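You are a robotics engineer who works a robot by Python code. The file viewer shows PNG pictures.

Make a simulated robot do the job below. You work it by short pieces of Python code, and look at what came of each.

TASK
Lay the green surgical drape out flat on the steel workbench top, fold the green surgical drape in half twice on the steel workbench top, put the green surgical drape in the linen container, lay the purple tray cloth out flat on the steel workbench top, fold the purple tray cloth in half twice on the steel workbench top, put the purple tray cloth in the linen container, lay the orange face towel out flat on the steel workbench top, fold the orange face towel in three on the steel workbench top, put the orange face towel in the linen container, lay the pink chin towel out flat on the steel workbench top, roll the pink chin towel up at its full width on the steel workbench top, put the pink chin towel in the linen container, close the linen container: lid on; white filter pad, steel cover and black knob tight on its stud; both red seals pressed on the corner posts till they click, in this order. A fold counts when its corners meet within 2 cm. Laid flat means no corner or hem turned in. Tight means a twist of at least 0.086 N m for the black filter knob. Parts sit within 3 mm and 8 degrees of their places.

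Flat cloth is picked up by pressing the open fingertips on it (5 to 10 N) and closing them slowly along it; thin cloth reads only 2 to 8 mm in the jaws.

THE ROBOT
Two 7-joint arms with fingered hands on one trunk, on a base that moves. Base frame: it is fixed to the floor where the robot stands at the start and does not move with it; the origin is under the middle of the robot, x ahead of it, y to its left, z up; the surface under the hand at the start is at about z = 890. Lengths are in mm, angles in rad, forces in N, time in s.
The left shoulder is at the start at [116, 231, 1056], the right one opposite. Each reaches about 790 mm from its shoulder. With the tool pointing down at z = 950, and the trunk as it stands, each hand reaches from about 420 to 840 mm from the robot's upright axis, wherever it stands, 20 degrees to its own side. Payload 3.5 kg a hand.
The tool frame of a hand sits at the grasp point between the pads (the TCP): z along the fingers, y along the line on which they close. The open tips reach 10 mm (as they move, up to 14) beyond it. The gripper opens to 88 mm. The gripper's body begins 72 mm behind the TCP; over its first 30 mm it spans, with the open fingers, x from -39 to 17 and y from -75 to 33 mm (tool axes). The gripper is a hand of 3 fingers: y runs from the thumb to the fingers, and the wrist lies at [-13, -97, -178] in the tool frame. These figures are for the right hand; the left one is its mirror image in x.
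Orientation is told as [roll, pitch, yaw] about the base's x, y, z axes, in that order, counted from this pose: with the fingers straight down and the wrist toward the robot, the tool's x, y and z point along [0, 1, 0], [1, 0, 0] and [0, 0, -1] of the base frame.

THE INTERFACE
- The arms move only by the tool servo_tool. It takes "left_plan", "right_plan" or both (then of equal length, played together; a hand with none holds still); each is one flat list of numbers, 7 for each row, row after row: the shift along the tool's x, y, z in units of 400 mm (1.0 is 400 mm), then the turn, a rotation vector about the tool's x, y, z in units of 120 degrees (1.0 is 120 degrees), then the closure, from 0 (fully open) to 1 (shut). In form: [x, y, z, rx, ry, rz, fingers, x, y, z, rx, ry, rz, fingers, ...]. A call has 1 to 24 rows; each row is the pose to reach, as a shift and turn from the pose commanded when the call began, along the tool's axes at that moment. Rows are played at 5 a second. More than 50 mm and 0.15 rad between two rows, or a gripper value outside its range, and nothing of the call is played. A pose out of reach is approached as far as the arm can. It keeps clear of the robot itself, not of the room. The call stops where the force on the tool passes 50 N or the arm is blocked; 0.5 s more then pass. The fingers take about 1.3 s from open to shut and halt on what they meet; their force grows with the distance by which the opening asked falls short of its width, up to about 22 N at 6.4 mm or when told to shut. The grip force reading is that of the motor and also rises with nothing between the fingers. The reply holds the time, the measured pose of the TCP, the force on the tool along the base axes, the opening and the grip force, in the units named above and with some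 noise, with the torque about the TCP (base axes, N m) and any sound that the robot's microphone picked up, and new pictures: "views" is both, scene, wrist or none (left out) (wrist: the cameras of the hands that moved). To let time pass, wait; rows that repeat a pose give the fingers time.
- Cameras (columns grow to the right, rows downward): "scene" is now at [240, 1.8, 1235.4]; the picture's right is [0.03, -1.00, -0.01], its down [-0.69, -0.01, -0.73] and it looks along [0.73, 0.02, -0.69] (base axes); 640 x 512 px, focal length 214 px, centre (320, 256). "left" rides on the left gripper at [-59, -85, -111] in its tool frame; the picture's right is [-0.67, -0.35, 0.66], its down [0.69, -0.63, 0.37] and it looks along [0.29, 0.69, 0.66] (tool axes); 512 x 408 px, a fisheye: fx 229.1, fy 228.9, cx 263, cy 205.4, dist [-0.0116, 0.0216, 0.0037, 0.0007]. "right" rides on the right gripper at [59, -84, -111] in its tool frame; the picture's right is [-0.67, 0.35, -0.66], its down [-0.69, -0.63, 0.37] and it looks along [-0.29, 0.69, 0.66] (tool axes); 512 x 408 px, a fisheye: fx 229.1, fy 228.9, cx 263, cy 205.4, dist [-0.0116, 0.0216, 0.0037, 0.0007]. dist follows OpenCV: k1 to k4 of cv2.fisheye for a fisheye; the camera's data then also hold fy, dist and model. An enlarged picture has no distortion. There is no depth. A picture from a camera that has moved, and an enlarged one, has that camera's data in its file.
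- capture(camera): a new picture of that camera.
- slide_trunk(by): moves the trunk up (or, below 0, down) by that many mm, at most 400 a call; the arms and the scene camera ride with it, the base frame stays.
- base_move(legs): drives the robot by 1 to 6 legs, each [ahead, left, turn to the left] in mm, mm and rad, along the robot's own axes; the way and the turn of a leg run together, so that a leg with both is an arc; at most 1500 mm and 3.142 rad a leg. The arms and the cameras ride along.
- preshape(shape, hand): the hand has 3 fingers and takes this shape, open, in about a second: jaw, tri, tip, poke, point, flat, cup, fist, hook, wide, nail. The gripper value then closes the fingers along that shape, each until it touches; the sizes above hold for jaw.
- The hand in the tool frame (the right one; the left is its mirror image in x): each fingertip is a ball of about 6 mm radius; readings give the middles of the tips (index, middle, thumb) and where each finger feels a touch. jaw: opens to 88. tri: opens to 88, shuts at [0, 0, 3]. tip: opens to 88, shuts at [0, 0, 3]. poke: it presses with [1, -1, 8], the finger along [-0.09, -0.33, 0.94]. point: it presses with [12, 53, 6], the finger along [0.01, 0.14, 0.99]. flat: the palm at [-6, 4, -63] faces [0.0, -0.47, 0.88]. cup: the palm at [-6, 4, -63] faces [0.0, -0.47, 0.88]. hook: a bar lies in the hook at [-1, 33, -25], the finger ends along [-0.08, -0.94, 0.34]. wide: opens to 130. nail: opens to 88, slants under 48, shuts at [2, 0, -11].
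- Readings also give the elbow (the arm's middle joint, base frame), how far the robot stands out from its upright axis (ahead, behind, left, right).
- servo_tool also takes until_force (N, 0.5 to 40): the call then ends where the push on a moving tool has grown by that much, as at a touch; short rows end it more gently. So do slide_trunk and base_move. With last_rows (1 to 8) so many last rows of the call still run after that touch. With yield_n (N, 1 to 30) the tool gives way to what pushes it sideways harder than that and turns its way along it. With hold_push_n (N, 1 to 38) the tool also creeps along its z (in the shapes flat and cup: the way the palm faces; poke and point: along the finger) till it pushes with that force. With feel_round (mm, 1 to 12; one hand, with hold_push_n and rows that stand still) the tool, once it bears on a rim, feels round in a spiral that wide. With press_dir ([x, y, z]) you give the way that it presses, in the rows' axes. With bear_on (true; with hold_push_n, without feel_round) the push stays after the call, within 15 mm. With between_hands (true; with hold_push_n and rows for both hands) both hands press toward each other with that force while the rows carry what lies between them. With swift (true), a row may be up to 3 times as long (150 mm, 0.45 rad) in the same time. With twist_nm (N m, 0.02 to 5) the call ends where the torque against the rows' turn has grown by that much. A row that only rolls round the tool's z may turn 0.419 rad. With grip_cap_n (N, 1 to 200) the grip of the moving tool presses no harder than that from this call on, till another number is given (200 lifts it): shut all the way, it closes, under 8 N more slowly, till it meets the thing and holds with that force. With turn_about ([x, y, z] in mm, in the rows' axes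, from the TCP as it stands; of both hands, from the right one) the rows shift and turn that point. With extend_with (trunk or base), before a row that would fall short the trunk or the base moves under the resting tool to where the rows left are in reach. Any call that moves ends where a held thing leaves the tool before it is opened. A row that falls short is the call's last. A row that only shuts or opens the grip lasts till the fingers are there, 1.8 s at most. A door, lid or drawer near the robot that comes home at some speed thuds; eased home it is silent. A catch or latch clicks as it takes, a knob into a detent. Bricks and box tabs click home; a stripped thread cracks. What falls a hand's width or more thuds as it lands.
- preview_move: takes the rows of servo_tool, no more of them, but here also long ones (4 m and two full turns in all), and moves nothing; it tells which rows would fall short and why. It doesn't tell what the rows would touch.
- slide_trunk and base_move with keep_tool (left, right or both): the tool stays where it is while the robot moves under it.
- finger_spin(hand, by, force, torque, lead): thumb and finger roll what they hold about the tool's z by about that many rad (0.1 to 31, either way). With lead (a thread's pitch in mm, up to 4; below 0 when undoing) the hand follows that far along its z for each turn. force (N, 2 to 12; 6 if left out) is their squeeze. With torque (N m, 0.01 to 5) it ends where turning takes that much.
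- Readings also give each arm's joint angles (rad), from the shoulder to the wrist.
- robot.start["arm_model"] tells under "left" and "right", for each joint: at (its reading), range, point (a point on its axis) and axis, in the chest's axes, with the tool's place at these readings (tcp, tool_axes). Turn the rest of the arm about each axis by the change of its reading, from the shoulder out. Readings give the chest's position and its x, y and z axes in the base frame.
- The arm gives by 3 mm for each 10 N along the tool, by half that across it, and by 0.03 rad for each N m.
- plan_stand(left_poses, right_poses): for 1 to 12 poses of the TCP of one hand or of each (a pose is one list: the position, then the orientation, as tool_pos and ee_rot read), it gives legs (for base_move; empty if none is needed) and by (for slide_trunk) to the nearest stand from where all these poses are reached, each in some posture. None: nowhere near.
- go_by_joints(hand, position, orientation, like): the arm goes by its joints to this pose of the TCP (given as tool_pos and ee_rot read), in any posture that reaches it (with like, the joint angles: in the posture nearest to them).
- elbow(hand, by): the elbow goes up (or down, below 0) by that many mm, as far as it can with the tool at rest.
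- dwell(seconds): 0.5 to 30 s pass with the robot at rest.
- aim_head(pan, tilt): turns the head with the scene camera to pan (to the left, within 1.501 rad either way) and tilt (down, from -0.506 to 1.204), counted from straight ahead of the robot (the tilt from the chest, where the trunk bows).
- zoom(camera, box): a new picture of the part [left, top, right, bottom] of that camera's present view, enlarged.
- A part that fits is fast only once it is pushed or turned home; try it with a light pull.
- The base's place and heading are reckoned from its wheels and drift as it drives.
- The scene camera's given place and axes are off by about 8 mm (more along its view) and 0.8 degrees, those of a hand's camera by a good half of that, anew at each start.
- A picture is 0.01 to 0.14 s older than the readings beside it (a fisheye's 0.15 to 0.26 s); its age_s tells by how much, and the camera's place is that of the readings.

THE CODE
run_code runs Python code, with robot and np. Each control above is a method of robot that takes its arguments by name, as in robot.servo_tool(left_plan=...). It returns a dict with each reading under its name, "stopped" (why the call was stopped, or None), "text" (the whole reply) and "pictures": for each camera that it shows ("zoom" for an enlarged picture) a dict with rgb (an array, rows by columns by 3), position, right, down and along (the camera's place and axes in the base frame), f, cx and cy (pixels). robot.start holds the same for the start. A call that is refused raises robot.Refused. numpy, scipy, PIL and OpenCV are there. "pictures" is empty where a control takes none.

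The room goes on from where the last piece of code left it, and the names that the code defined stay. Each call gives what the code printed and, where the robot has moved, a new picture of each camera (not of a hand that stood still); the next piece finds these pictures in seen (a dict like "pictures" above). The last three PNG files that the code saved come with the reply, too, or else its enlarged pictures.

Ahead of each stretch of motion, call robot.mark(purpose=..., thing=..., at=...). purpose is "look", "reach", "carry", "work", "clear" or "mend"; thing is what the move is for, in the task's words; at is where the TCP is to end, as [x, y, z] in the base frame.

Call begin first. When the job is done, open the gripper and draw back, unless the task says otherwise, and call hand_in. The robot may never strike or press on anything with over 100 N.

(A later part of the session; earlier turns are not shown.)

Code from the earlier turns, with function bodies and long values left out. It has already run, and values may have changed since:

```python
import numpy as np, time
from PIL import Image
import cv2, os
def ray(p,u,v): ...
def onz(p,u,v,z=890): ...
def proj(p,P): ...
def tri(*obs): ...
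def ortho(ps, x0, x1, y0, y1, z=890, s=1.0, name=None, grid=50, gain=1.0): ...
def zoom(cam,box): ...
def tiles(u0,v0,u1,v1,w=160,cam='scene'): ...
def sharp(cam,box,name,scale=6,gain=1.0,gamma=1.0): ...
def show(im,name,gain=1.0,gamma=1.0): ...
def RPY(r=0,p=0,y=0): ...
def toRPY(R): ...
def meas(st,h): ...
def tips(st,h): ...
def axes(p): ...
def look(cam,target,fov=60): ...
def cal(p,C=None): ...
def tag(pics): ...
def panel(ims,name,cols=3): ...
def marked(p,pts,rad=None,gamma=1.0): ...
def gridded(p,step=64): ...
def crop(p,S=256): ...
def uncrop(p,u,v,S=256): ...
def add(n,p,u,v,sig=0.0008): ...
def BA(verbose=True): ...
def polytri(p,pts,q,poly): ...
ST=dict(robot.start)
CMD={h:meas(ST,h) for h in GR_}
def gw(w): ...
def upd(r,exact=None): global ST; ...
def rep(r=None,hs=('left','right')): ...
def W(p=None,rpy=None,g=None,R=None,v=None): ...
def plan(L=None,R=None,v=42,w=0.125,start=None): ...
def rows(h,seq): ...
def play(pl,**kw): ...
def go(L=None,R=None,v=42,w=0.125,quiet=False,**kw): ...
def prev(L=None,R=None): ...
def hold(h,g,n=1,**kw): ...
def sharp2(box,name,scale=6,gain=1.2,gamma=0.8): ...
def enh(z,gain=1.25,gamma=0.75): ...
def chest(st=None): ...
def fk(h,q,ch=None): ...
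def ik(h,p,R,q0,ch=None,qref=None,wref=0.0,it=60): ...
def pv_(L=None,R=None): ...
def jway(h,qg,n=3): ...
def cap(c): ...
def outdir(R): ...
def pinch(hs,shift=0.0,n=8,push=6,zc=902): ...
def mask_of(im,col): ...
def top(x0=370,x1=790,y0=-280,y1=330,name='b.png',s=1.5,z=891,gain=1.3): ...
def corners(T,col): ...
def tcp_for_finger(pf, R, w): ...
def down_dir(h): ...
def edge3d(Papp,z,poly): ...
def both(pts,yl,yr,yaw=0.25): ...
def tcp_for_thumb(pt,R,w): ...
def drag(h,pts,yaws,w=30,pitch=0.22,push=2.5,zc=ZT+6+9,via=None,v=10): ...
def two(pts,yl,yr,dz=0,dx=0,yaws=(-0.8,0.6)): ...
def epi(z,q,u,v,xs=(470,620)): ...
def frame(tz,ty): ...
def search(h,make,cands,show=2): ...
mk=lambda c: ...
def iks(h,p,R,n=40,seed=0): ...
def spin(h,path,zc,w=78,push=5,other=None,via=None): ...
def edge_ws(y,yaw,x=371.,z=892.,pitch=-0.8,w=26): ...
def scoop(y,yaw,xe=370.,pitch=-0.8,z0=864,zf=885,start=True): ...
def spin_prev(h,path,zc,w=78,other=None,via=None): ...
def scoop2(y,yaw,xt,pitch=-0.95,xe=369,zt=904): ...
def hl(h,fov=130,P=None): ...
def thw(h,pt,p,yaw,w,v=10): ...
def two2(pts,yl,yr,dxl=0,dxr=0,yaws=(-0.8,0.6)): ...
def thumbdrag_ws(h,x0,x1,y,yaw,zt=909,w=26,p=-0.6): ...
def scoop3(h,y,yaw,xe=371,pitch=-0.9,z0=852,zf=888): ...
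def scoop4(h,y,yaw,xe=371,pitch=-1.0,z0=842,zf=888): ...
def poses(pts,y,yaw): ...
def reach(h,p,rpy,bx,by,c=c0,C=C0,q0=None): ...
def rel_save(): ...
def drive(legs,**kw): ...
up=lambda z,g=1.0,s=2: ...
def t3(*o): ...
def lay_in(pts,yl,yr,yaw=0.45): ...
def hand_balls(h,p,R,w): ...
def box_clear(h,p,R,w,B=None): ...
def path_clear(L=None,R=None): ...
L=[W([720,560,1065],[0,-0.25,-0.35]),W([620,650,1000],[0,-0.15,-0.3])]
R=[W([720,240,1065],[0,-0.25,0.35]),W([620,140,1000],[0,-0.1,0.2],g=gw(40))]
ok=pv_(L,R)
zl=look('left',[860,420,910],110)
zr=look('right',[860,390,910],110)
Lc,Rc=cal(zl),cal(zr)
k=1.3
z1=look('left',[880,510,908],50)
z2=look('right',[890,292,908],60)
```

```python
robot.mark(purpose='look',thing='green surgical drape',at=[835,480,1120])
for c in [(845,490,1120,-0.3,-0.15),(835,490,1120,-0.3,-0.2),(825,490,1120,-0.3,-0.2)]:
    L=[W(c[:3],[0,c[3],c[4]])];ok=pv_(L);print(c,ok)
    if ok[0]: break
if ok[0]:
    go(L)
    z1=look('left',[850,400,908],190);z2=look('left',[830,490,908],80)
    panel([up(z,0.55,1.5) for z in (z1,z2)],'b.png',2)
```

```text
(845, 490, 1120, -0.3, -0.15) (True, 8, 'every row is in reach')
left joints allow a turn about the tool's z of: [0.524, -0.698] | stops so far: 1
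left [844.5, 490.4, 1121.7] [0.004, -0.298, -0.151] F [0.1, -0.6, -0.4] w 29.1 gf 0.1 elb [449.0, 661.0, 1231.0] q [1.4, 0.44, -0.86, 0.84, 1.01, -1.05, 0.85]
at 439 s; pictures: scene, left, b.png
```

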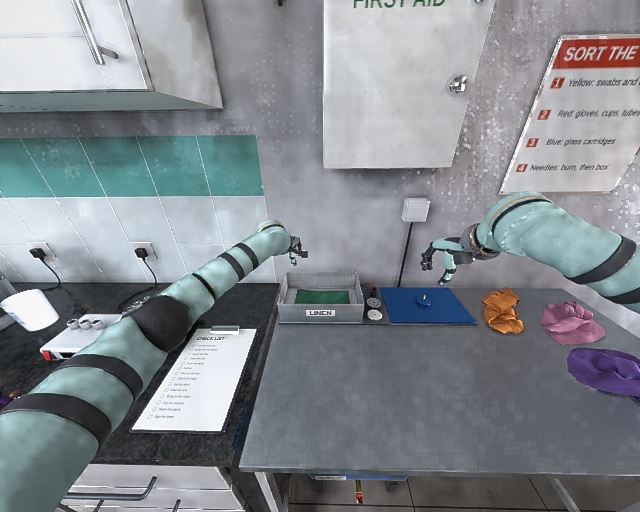

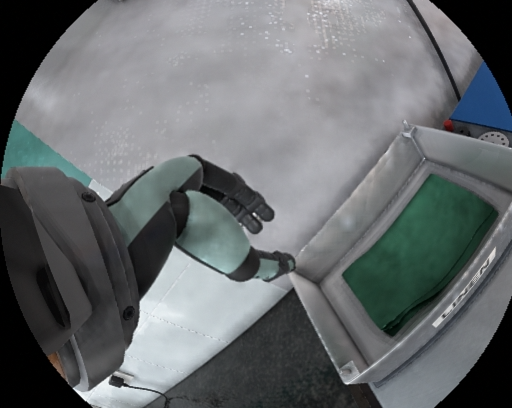

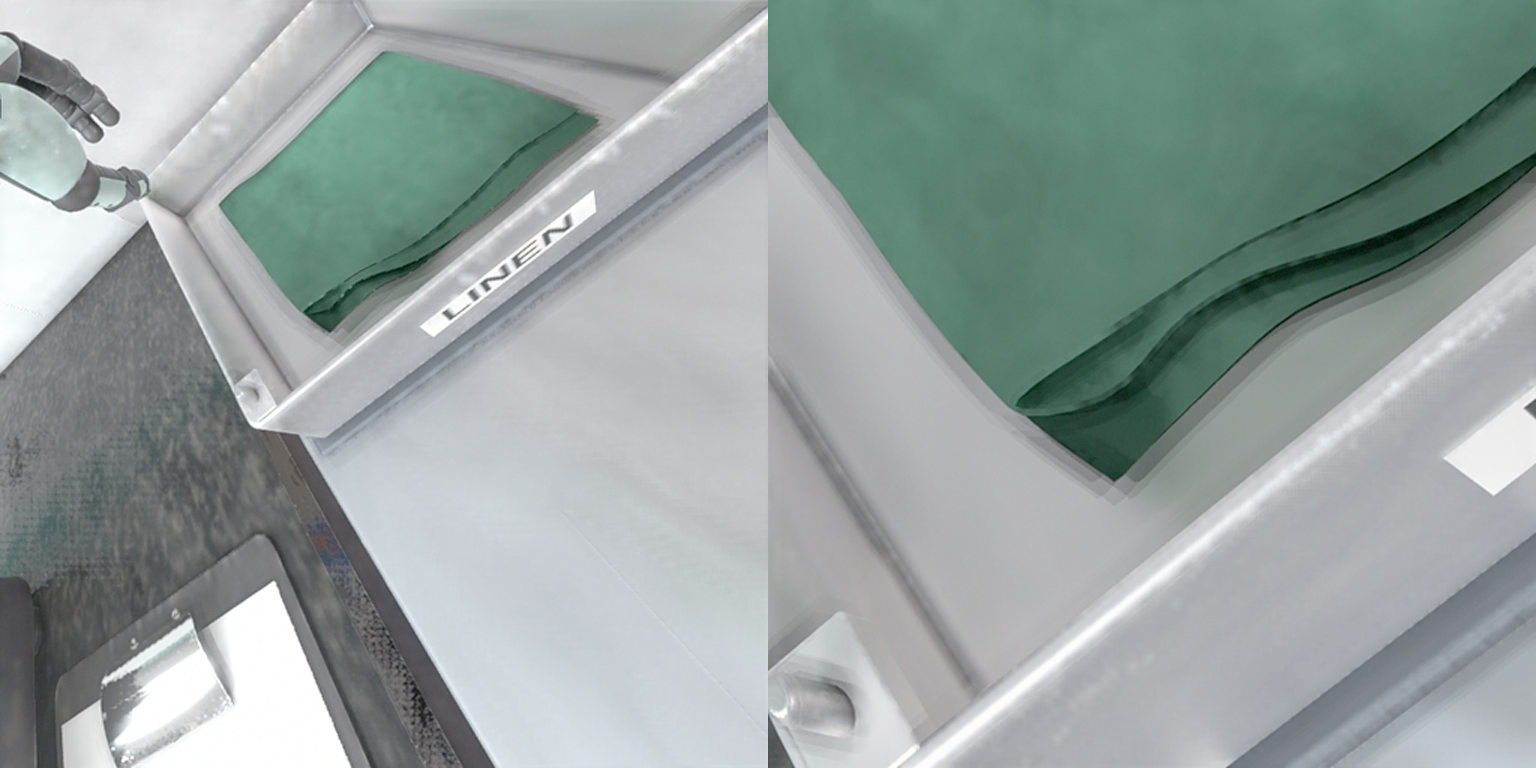

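```python
Z=cal(z1);k=1.5
for n,(u,v,z) in dict(FL=(219,203,915),FR=(385,52,915),NRtop=(577,111,912),NRbot=(598,120,906),NLtop=(304,314,918),NLbot=(333,332,904),midtop=(470,200,912),midbot=(480,220,906),rimNL=(262,429,985),floorFL=(186,217,902),floorFR=(373,28,902)).items(): print(n,onz(Z,u/k,v/k,z).round())
print(tri((Z,304/k,314/k),(Lc,222/1.3,516/1.3),(Rc,(845-666)/1.3,166/1.3)))
print(tri((Z,219/k,203/k),(Lc,78/1.3,468/1.3)),tri((Z,385/k,52/k),(Lc,314/1.3,154/1.3),(Rc,(1271-666)/1.3,493/1.3)))
print(tri((Z,186/k,217/k),(Rc,(1047-666)/1.3,148/1.3)),tri((Z,373/k,28/k),(Lc,292/1.3,133/1.3)))
```

```text
FL [938. 506. 915.]
FR [927. 294. 915.]
NRtop [811. 301. 912.]
NRbot [804. 300. 906.]
NLtop [820. 510. 918.]
NLbot [807. 505. 904.]
midtop [811. 378. 912.]
midbot [803. 385. 906.]
rimNL [771. 553. 985.]
floorFL [966. 550. 902.]
floorFR [966. 264. 902.]
(array([814.9, 506.3, 935.6]), [1.3, 0.8, 1.9])
(array([934.9, 504.6, 916.3]), [2.0, 2.0]) (array([923.1, 294.6, 918.7]), [1.5, 2.1, 1.0])
(array([969.9, 549.7, 901.7]), [2.7, 2.7]) (array([969.9, 260.4, 897. ]), [0.0, 0.0])
at 439 s; pictures: none, as the robot has not moved
```

```python
robot.mark(purpose='reach',thing='purple tray cloth',at=[520,-245,1205])
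go([W([620,600,1200],[0,-0.3,-0.4])],quiet=True)
x,y,a=ST['robot x, y, heading']
r=drive([[-x,-y,-a]])
T=top(370,800,-660,-200,name='b.png',s=2)
```

```text
stops so far: 1
left [512.0, 210.0, 1199.2] [0.001, -0.295, -0.396] F [0.2, -0.4, 0.4] w 29.1 gf 0.1 elb [212.0, 486.0, 1256.0] q [1.04, 1.27, -0.61, 2.06, 1.5, -1.3, 1.03] 
right [518.2, -243.2, 1206.9] [-0.001, -0.125, 0.217] F [0.5, 0.0, -0.4] w 39.1 gf 0.0 elb [220.0, -479.0, 1272.0] q [1.14, 1.28, -0.64, 1.94, 1.68, -1.57, 1.15] 
base [-0.7, -1.9, 0.006]
at 444 s; pictures: scene, right, left, b.png
```

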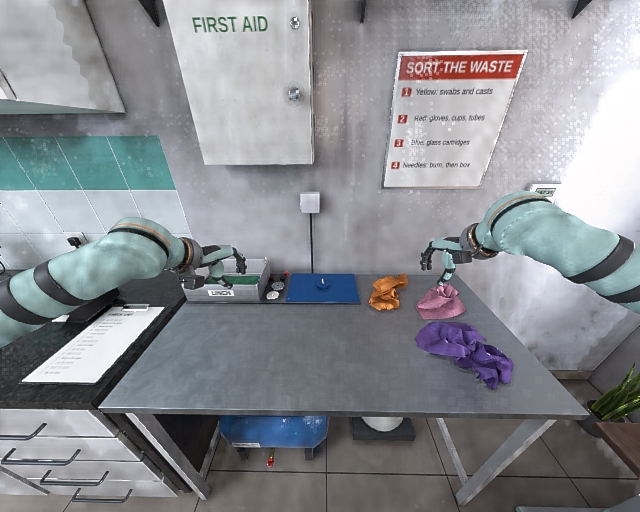

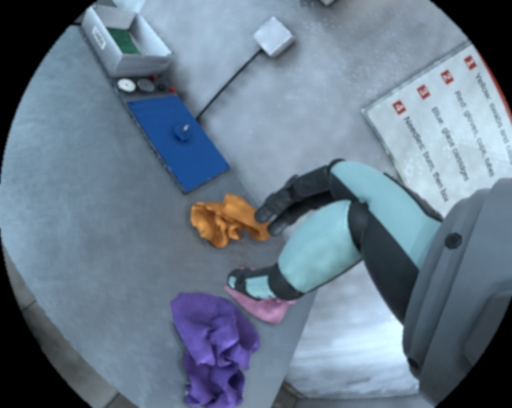

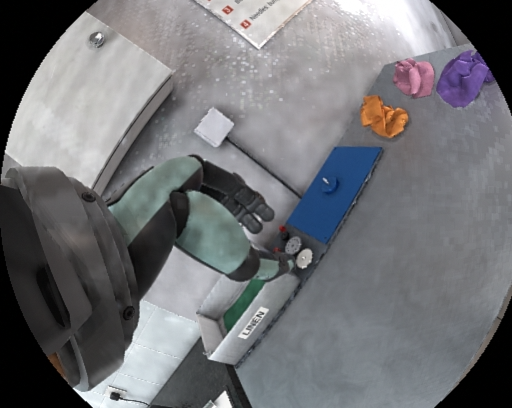

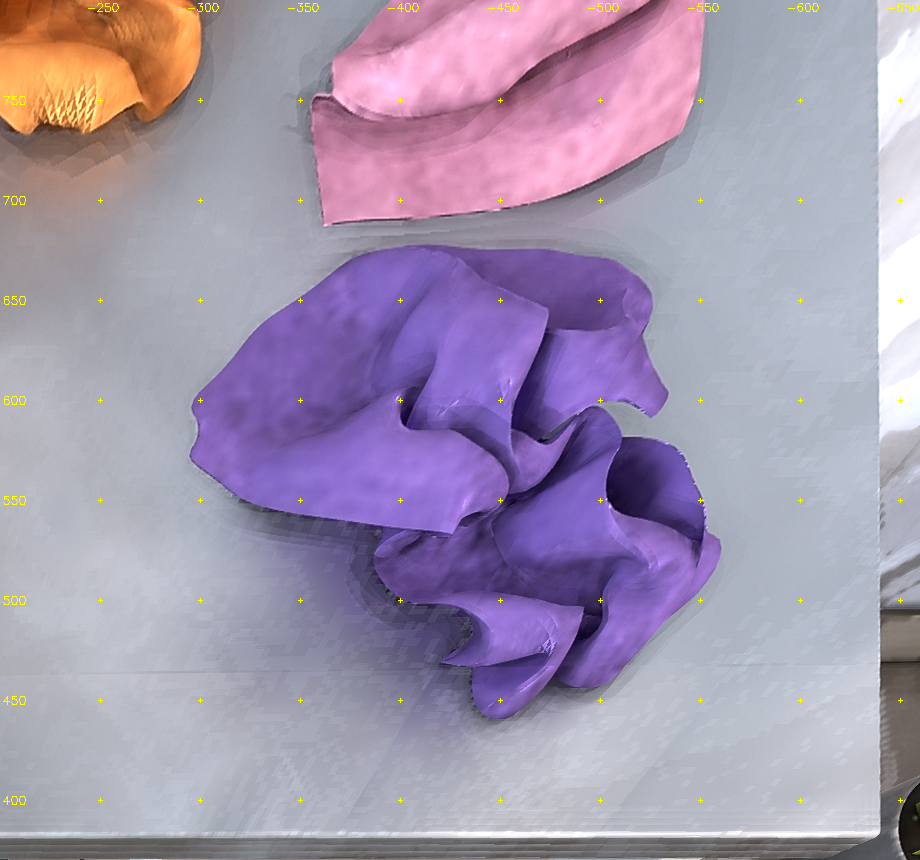

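```python
zs=look('scene',[545,-420,905],110);zr=look('right',[540,-420,905],130);zl=look('left',[540,-400,905],70)
Image.fromarray(up(zs,0.65,2)).save('a.png');Image.fromarray(up(zr,0.55,2)).save('b.png');Image.fromarray(up(zl,0.6,2)).save('c.png')
```

```text
at 444 s; pictures: a.png, b.png, c.png
```

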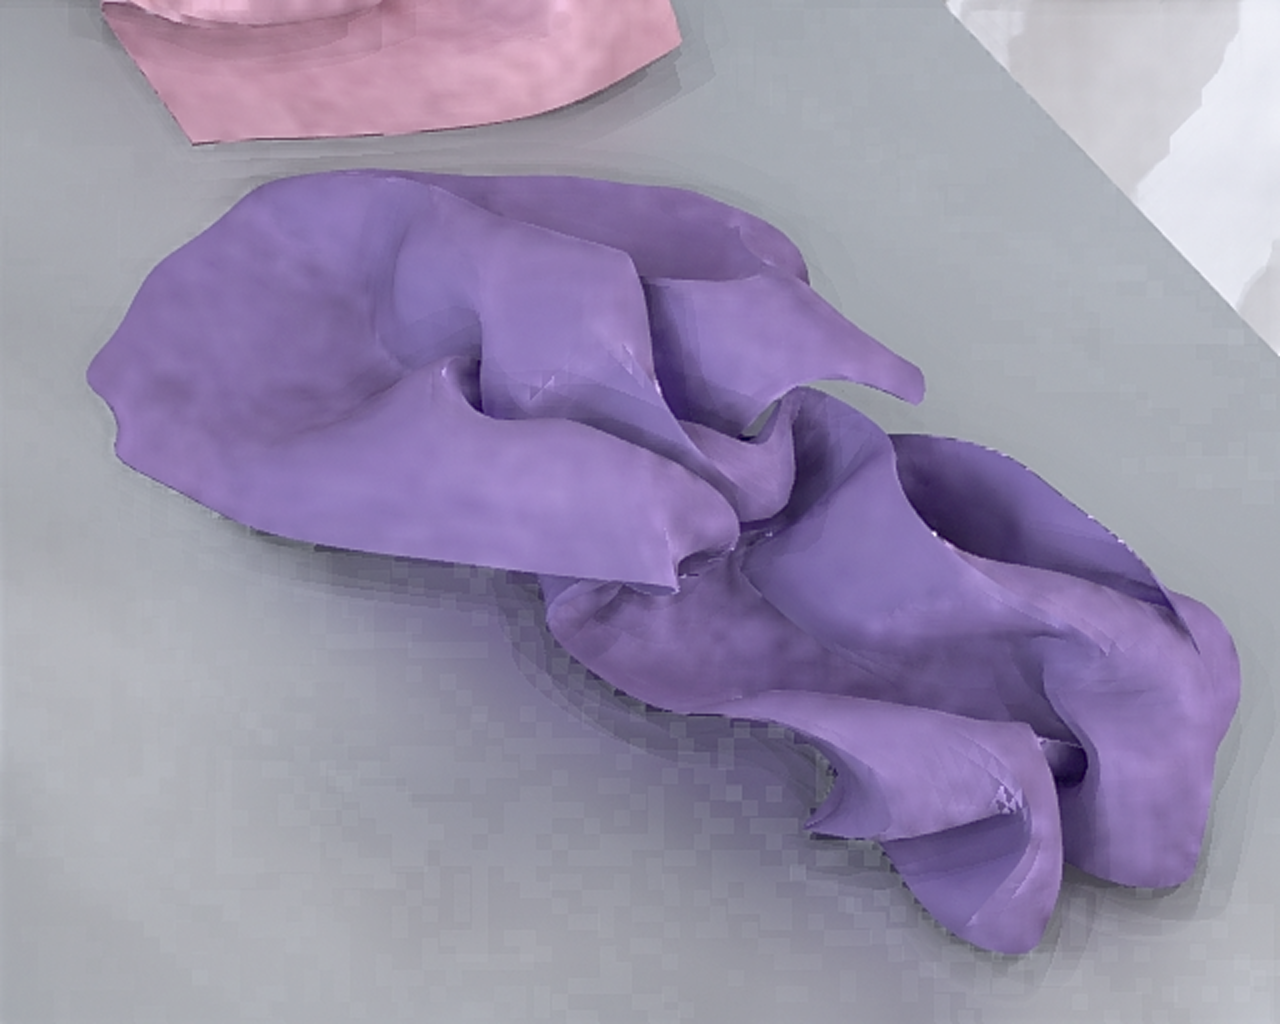

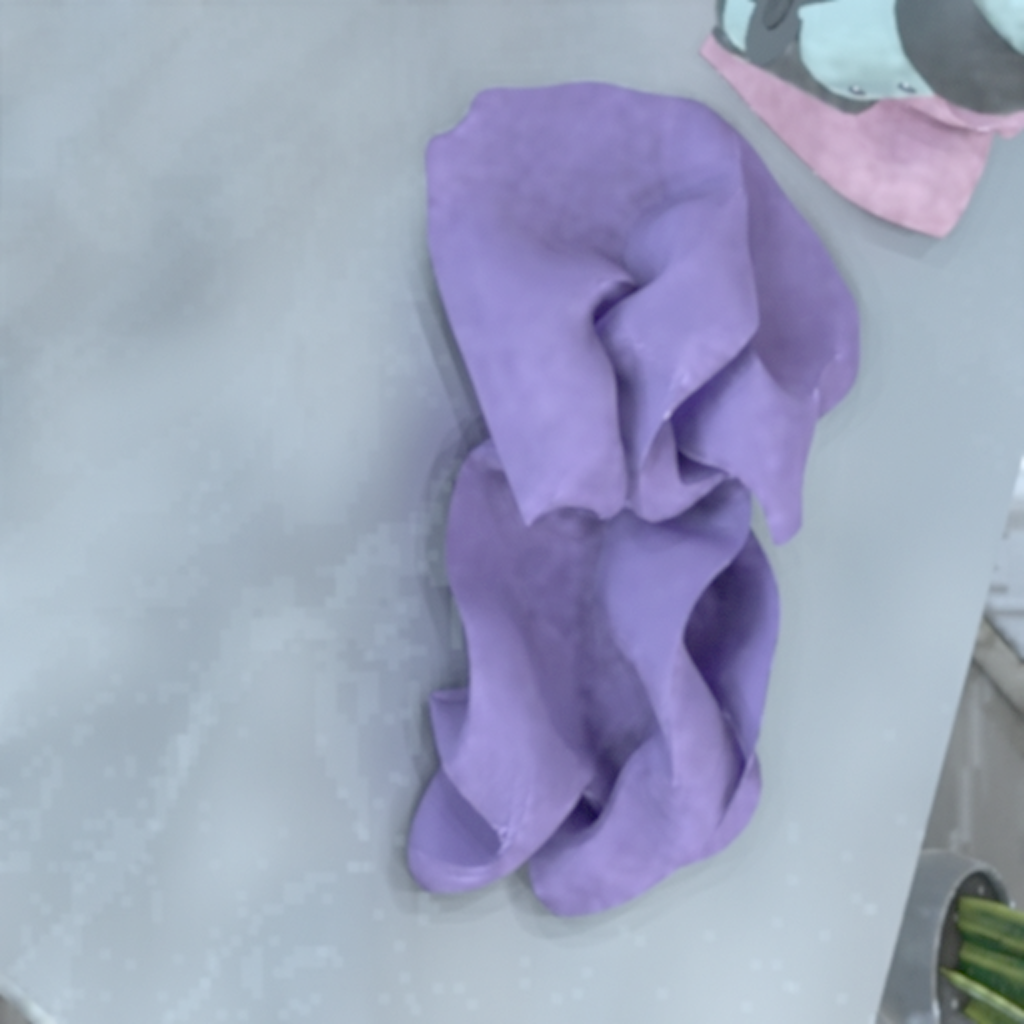

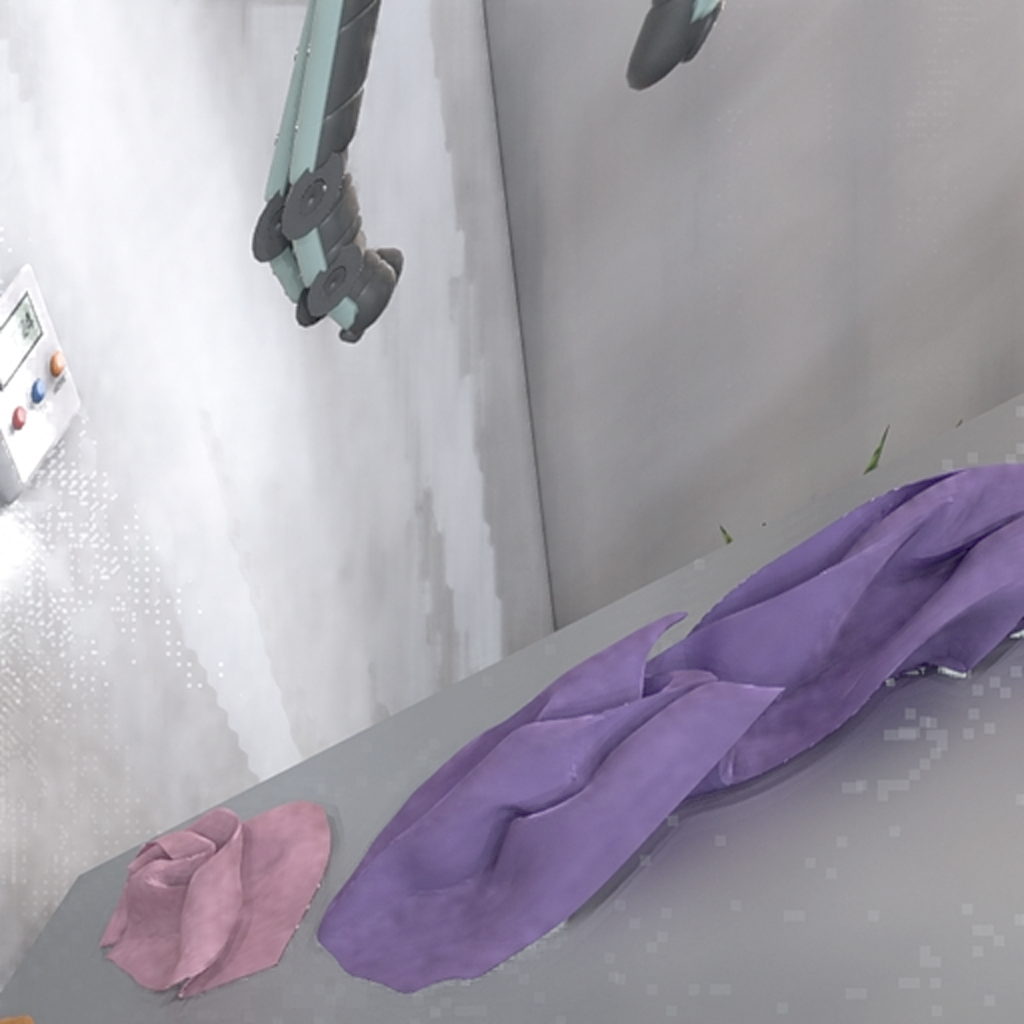

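```python
S,Lc,Rc=cal(zs),cal(zl),cal(zr)
print('A',*t3((S,677,590),(Rc,528,524),(Lc,783,688)))
print('B',*t3((S,920,402),(Rc,780,543),(Lc,686,613)))
print('C',*t3((S,808,827),(Rc,432,693)))
print('hump',*t3((S,738,520),(Rc,622,510)))
print('tip',*t3((S,118,455),(Rc,428,150),(Lc,470,978)))
pts=[(640,585),(560,577),(450,565),(350,550),(250,527),(180,490)]
print(polytri(S,[(u/2,v/2) for u,v in pts],Rc,[(u/2,v/2) for u,v in [(528,524),(492,440),(462,360),(440,290),(428,230),(428,150)]]))
print(polytri(S,[(u/2,v/2) for u,v in pts],Lc,[(u/2,v/2) for u,v in [(783,688),(690,793),(620,868),(560,922),(470,978)]]))
```

```text
A [ 507.  -398.2  928.1] [1.3, 1.3, 0.5]
B [ 553.8 -483.5  939.6] [1.1, 1.3, 0.5]
C [ 470.5 -420.3  889.8] [1.8, 1.8]
hump [ 531.2 -429.8  921.1] [0.8, 0.8]
tip [ 574.6 -296.5  887.9] [0.5, 1.3, 1.4]
(320.0, 292.5) [ 514.3 -408.6  904.5] [0.1, 0.1]
(280.0, 288.5) [ 521.2 -393.8  898.2] [0.1, 0.1]
(225.0, 282.5) [ 532.  -373.1  888.2] [0.1, 0.1]
(175.0, 275.0) [ 542.9 -353.9  879.6] [0.1, 0.1]
(125.0, 263.5) [ 555.4 -333.9  872.5] [0.1, 0.1]
(90.0, 245.0) [ 564.1 -317.2  876.8] [0.0, 0.0]
[(array([ 514.3, -408.6,  904.5]), [0.1, 0.1]), (array([ 521.2, -393.8,  898.2]), [0.1, 0.1]), (array([ 532. , -373.1,  888.2]), [0.1, 0.1]), (array([ 542.9, -353.9,  879.6]), [0.1, 0.1]), (array([ 555.4, -333.9,  872.5]), [0.1, 0.1]), (array([ 564.1, -317.2,  876.8]), [0.0, 0.0])]
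(320.0, 292.5) [ 513.3 -407.5  906. ] [0.0, 0.0]
(280.0, 288.5) [ 518.1 -390.7  902.6] [0.0, 0.0]
(225.0, 282.5) [ 527.6 -369.4  894.3] [0.0, 0.0]
(175.0, 275.0) [ 532.6 -345.7  893.8] [0.0, 0.0]
(125.0, 263.5) [ 545.4 -326.6  886. ] [0.0, 0.0]
(90.0, 245.0) [ 500.1 -273.3  961.1] [0.0, 0.0]
[(array([ 513.3, -407.5,  906. ]), [0.0, 0.0]), (array([ 518.1, -390.7,  902.6]), [0.0, 0.0]), (array([ 527.6, -369.4,  894.3]), [0.0, 0.0]), (array([ 532.6, -345.7,  893.8]), [0.0, 0.0]), (array([ 545.4, -326.6,  886. ]), [0.0, 0.0]), (array([ 500.1, -273.3,  961.1]), [0.0, 0.0])]
at 444 s; pictures: none, as the robot has not moved
```

```python
_=polytri(zs,[(u/2,v/2) for u,v in pts],zr,[(u/2,v/2) for u,v in [(528,524),(492,440),(462,360),(440,290),(428,230),(428,150)]])
z1=look('scene',[515,-398,920],40);z2=look('right',[515,-398,920],44);z3=look('left',[515,-398,920],30)
panel([up(z,0.6,1.2) for z in (z1,z2,z3)],'a.png',2)
```

```text
(320.0, 292.5) [ 510.5 -393.8  923.6] [0.1, 0.1]
(280.0, 288.5) [ 517.2 -379.8  917. ] [0.0, 0.0]
(225.0, 282.5) [ 528.  -360.5  906.3] [0.1, 0.1]
(175.0, 275.0) [ 539.  -342.4  896.8] [0.1, 0.1]
(125.0, 263.5) [ 551.8 -323.6  888.4] [0.1, 0.1]
(90.0, 245.0) [ 561.6 -308.3  890.4] [0.1, 0.1]
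at 444 s; pictures: a.png
```

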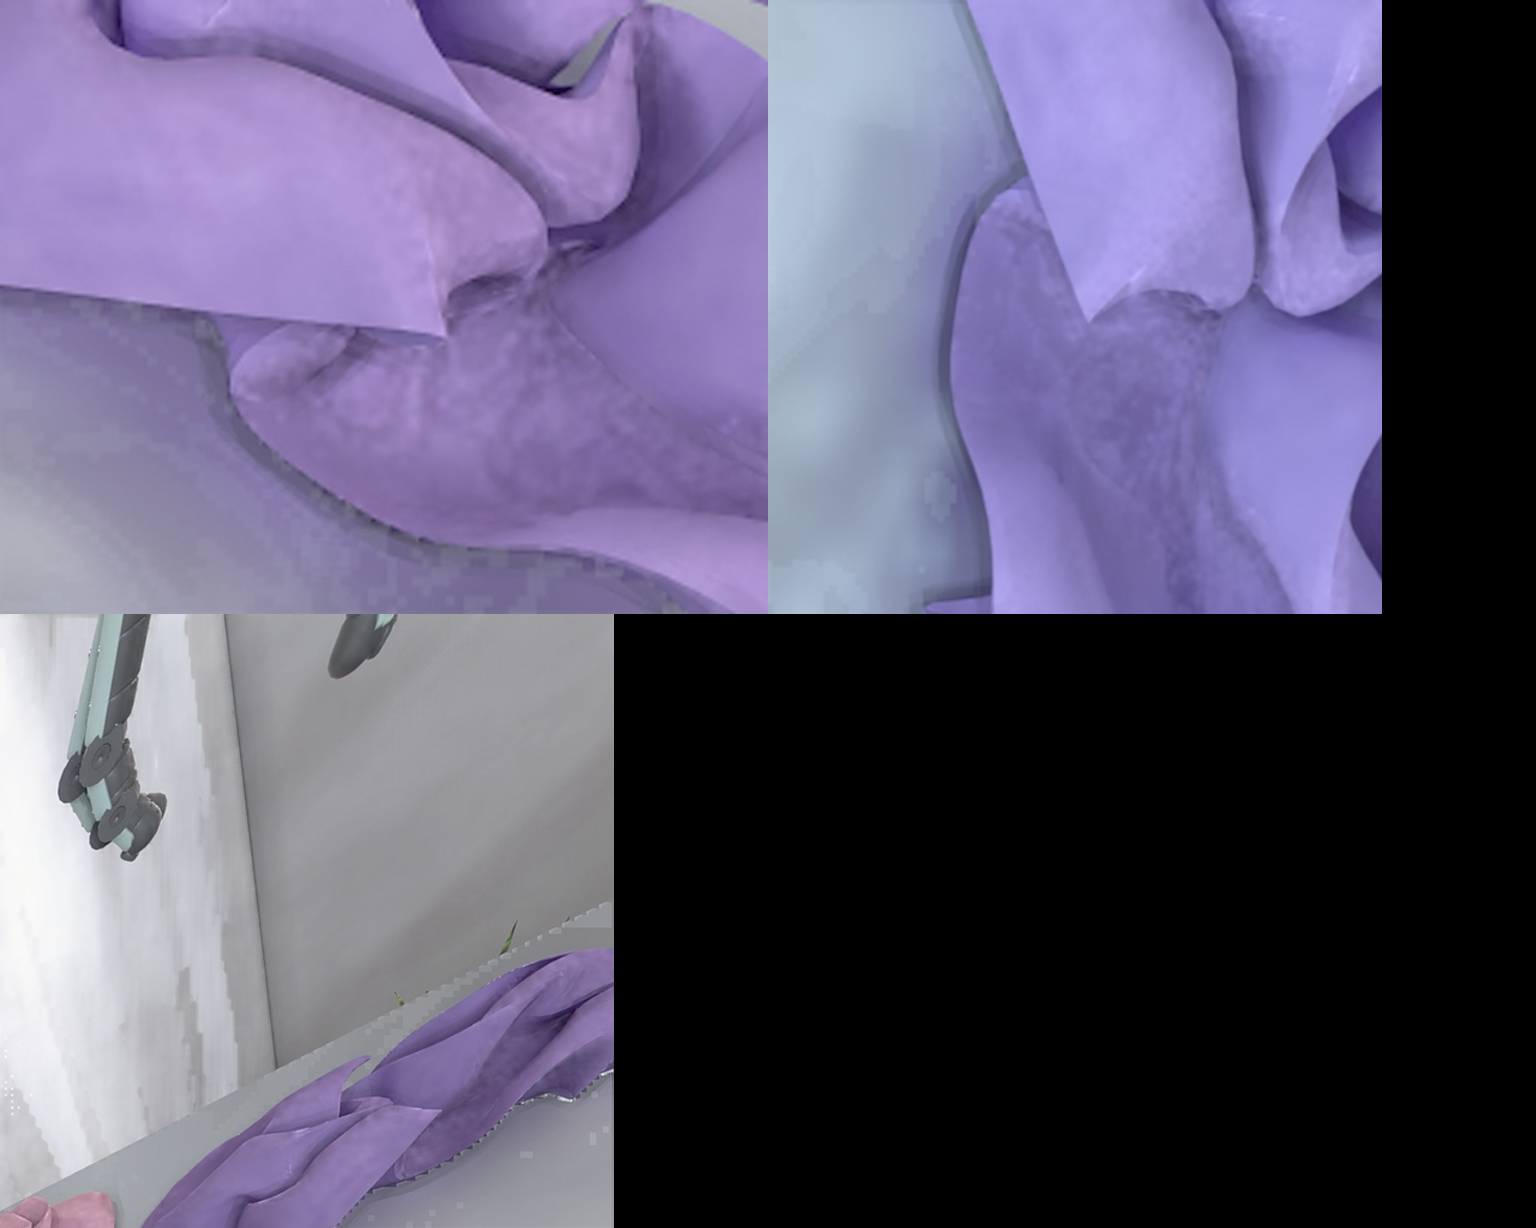

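```python
robot.mark(purpose='reach',thing='purple tray cloth',at=[526,-398,918])
Rg=RPY(0,-0.75,0.1);Pg=np.array([525,-398,918.])
R=[W([480,-350,1080],[0,-0.5,0.2]),W(Pg-Rg[:,2]*55,R=Rg,g=gw(24))]
ok=pv_(R=R+[W(Pg)]);print(ok)
b_=hand_balls('right',Pg,Rg,24);print((b_[:,2]-b_[:,3]).min())
if ok[0]:
    go(R=R)
    z2=look('right',[515,-398,915],120);z1=look('scene',[515,-398,920],60)
    pts=[np.array([507,-398.2,928.1]),Pg]
    panel([cv2.resize(marked(z,pts,gamma=0.55),None,fx=1.4,fy=1.4) for z in (z1,z2)],'a.png',2)
```

```text
(True, 10, 'every row is in reach')
895.8537969529352
right joints allow a turn about the tool's z of: [1.571, -4.363] | stops so far: 1
right [489.9, -405.3, 959.0] [0.002, -0.753, 0.099] F [-1.4, 0.2, 0.8] w 23.5 gf 0.0 elb [16.0, -474.0, 1064.0] q [-0.11, 0.9, -0.09, 1.81, 0.14, -0.18, 0.83]
at 447 s; pictures: scene, right, left, a.png
```

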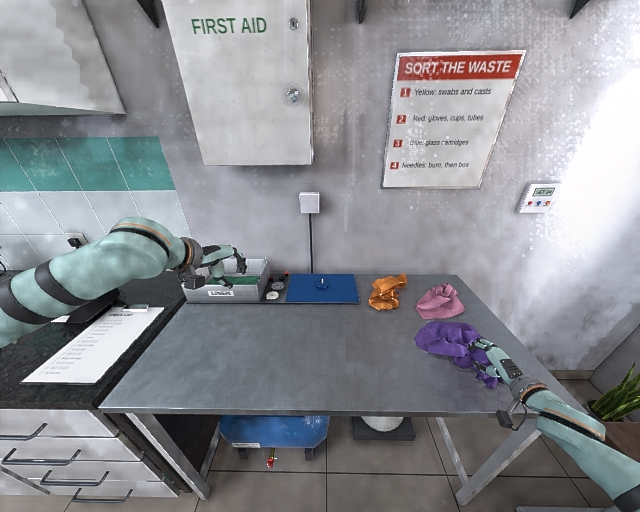

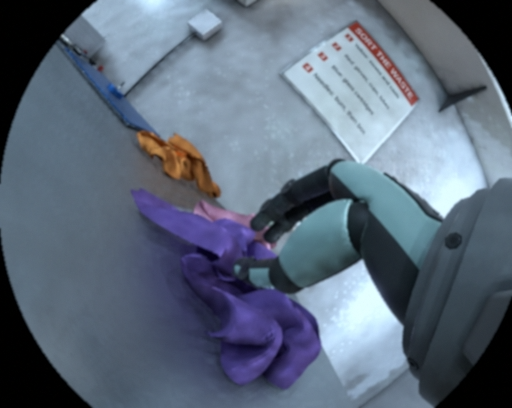

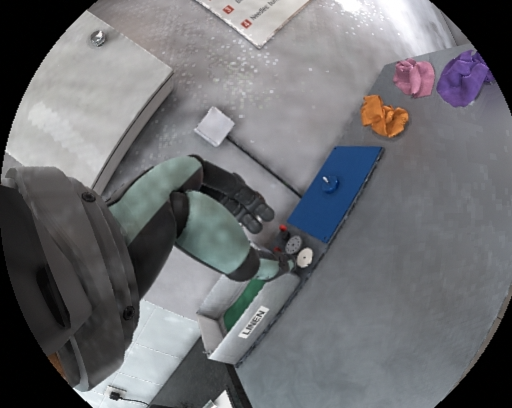

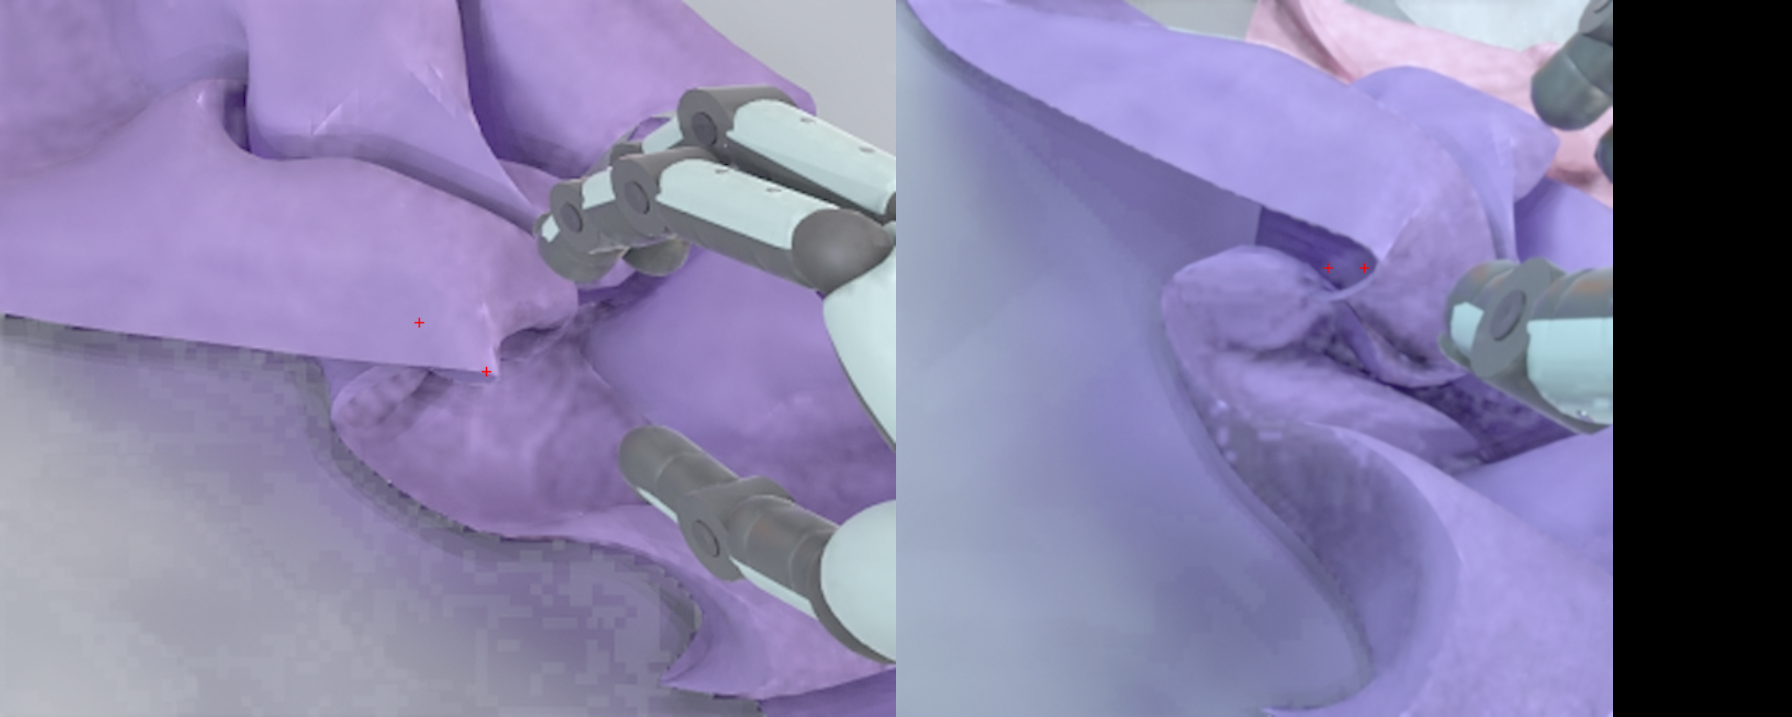

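```python
S2,R2=cal(z1),cal(z2);k=1.4
print('corner',tri((S2,430/k,372/k),(R2,(1325-896)/k,298/k)))
print('A',tri((S2,495/k,378/k),(R2,(1378-896)/k,266/k)))
_=polytri(z1,[(u/k,v/k) for u,v in [(480,371),(440,368),(400,364),(320,356),(200,342)]],z2,[((u-896)/k,v/k) for u,v in [(1378,266),(1365,246),(1320,228),(1255,203),(1150,158),(1040,103),(950,50)]])
print('low hump',tri((S2,332/k,410/k),(R2,(1165-896)/k,285/k)))
z3=look('right',[513,-397,918],50);Image.fromarray(up(z3,0.5,2)).save('a.png')
```

```text
corner (array([ 516.2, -397.8,  916.2]), [1.9, 1.9])
A (array([ 504.5, -398.2,  930.2]), [0.6, 0.6])
(342.8571428571429, 265.0) [ 505.1 -394.8  931. ] [0.0, 0.0]
(314.2857142857143, 262.8571428571429) [ 507.8 -389.8  928. ] [0.0, 0.0]
(285.7142857142857, 260.0) [ 510.8 -384.7  924.8] [0.0, 0.0]
(228.57142857142858, 254.2857142857143) [ 516.9 -374.3  918.6] [0.0, 0.0]
(142.85714285714286, 244.2857142857143) [ 526.4 -358.1  909.6] [0.1, 0.1]
low hump (array([ 516.1, -380.5,  902.7]), [0.4, 0.4])
at 447 s; pictures: a.png
```

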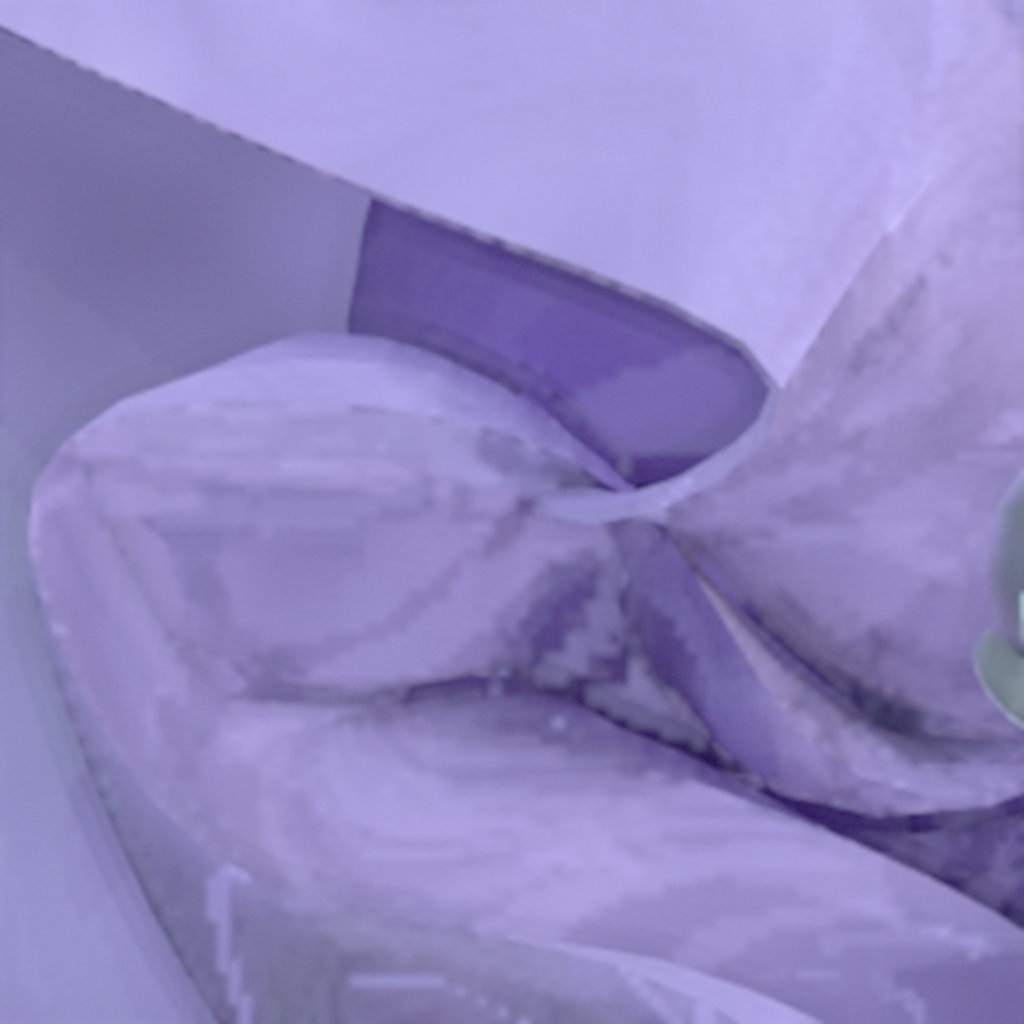

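```python
zc_=look('right',[470,-440,900],130);zb=look('left',[554,-483,940],24)
pts=[np.array([470.5,-420.3,889.8])]
Image.fromarray(cv2.resize(marked(zc_,pts,gamma=0.5),None,fx=2,fy=2,interpolation=cv2.INTER_CUBIC)).save('a.png')
z4=look('scene',[470,-440,900],50);Image.fromarray(up(z4,0.55,1.6)).save('b.png')
```

```text
at 447 s; pictures: a.png, b.png
```

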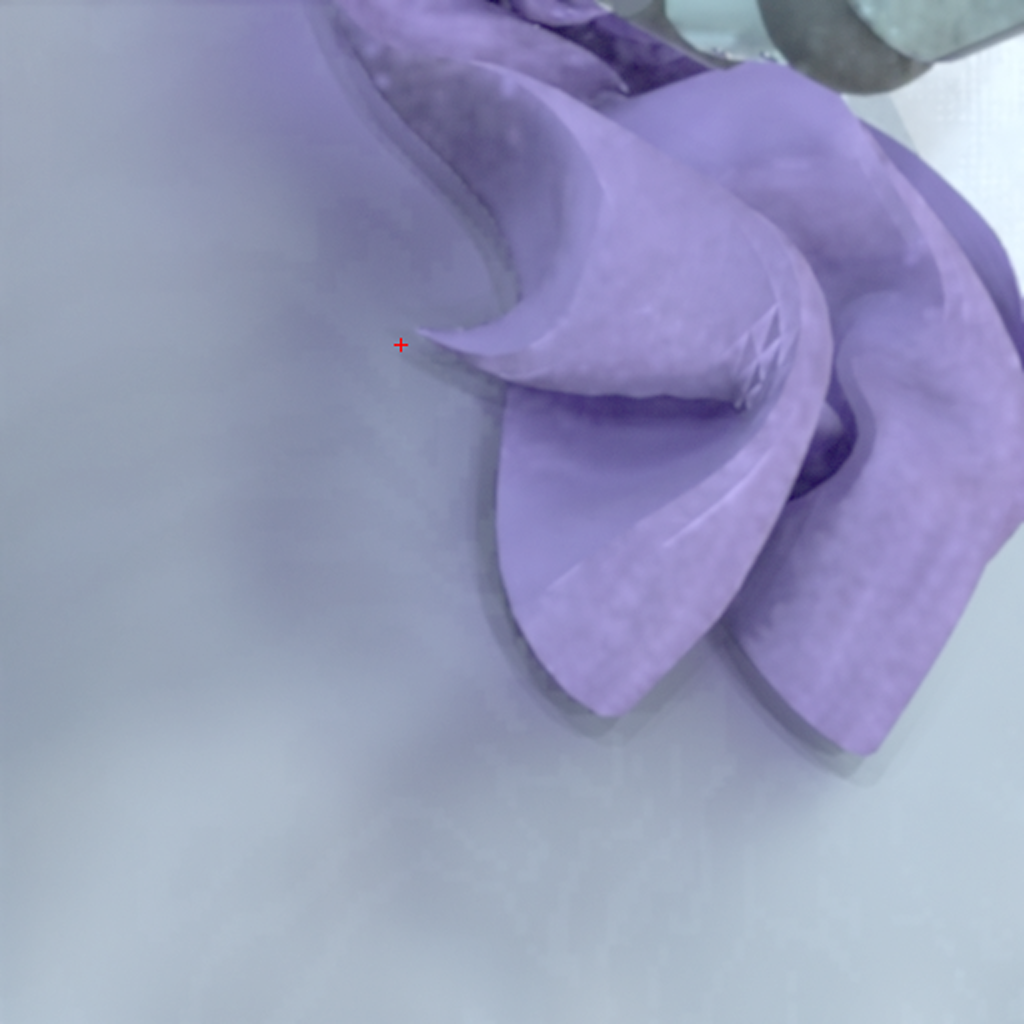

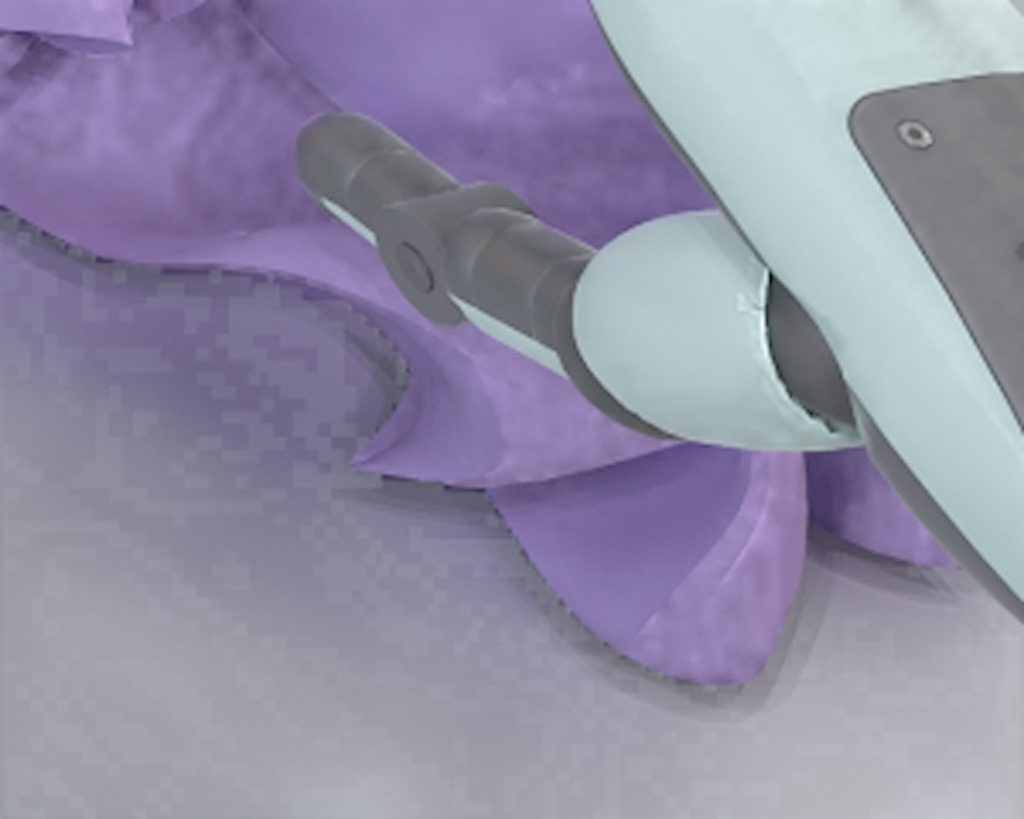

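```python
robot.mark(purpose='reach',thing='purple tray cloth',at=[526,-391,926])
Rw=[thw('right',[492,-392,919],-0.78,0.05,24,16),thw('right',[513,-391,914],-0.78,0.05,24,8),thw('right',[521,-391,920],-0.75,0.05,22,8),thw('right',[521,-391,921],-0.75,0.05,2,8)];Rw[-1]['g']=1
ok=pv_(R=Rw);print(ok)
if ok[0]:
    go(R=Rw,quiet=True);hold('right',1,2)
    robot.mark(purpose='carry',thing='purple tray cloth',at=[520,-370,1020])
    go(R=[W([520,-375,1020],[0,-0.6,0.1])],v=28)
    z2=hl('right',170);z1=look('scene',CMD['right'][0]-[0,0,30],90);z3=look('left',CMD['right'][0]-[0,0,30],70)
    panel([up(z,0.55,1.2) for z in (z1,z2,z3)],'a.png',2)
```

```text
(True, 9, 'every row is in reach')
right joints allow a turn about the tool's z of: [1.222, -4.538] | stops so far: 1
right [526.4, -396.2, 927.3] [0.005, -0.752, 0.045] F [0.7, 0.4, 0.0] w 0.0 gf 13.5 elb [48.0, -441.0, 1026.0] q [0.02, 0.75, -0.13, 1.65, 0.07, -0.18, 0.78] 
right joints allow a turn about the tool's z of: [3.665, -0.524] | stops so far: 1
right [519.2, -372.2, 1019.8] [-0.003, -0.602, 0.102] F [-0.7, -0.3, 0.6] w 0.0 gf 12.9 elb [71.0, -506.0, 1115.0] q [0.11, 1.11, -0.21, 1.94, 0.49, -0.59, 0.95]
at 453 s; pictures: scene, right, a.png
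```

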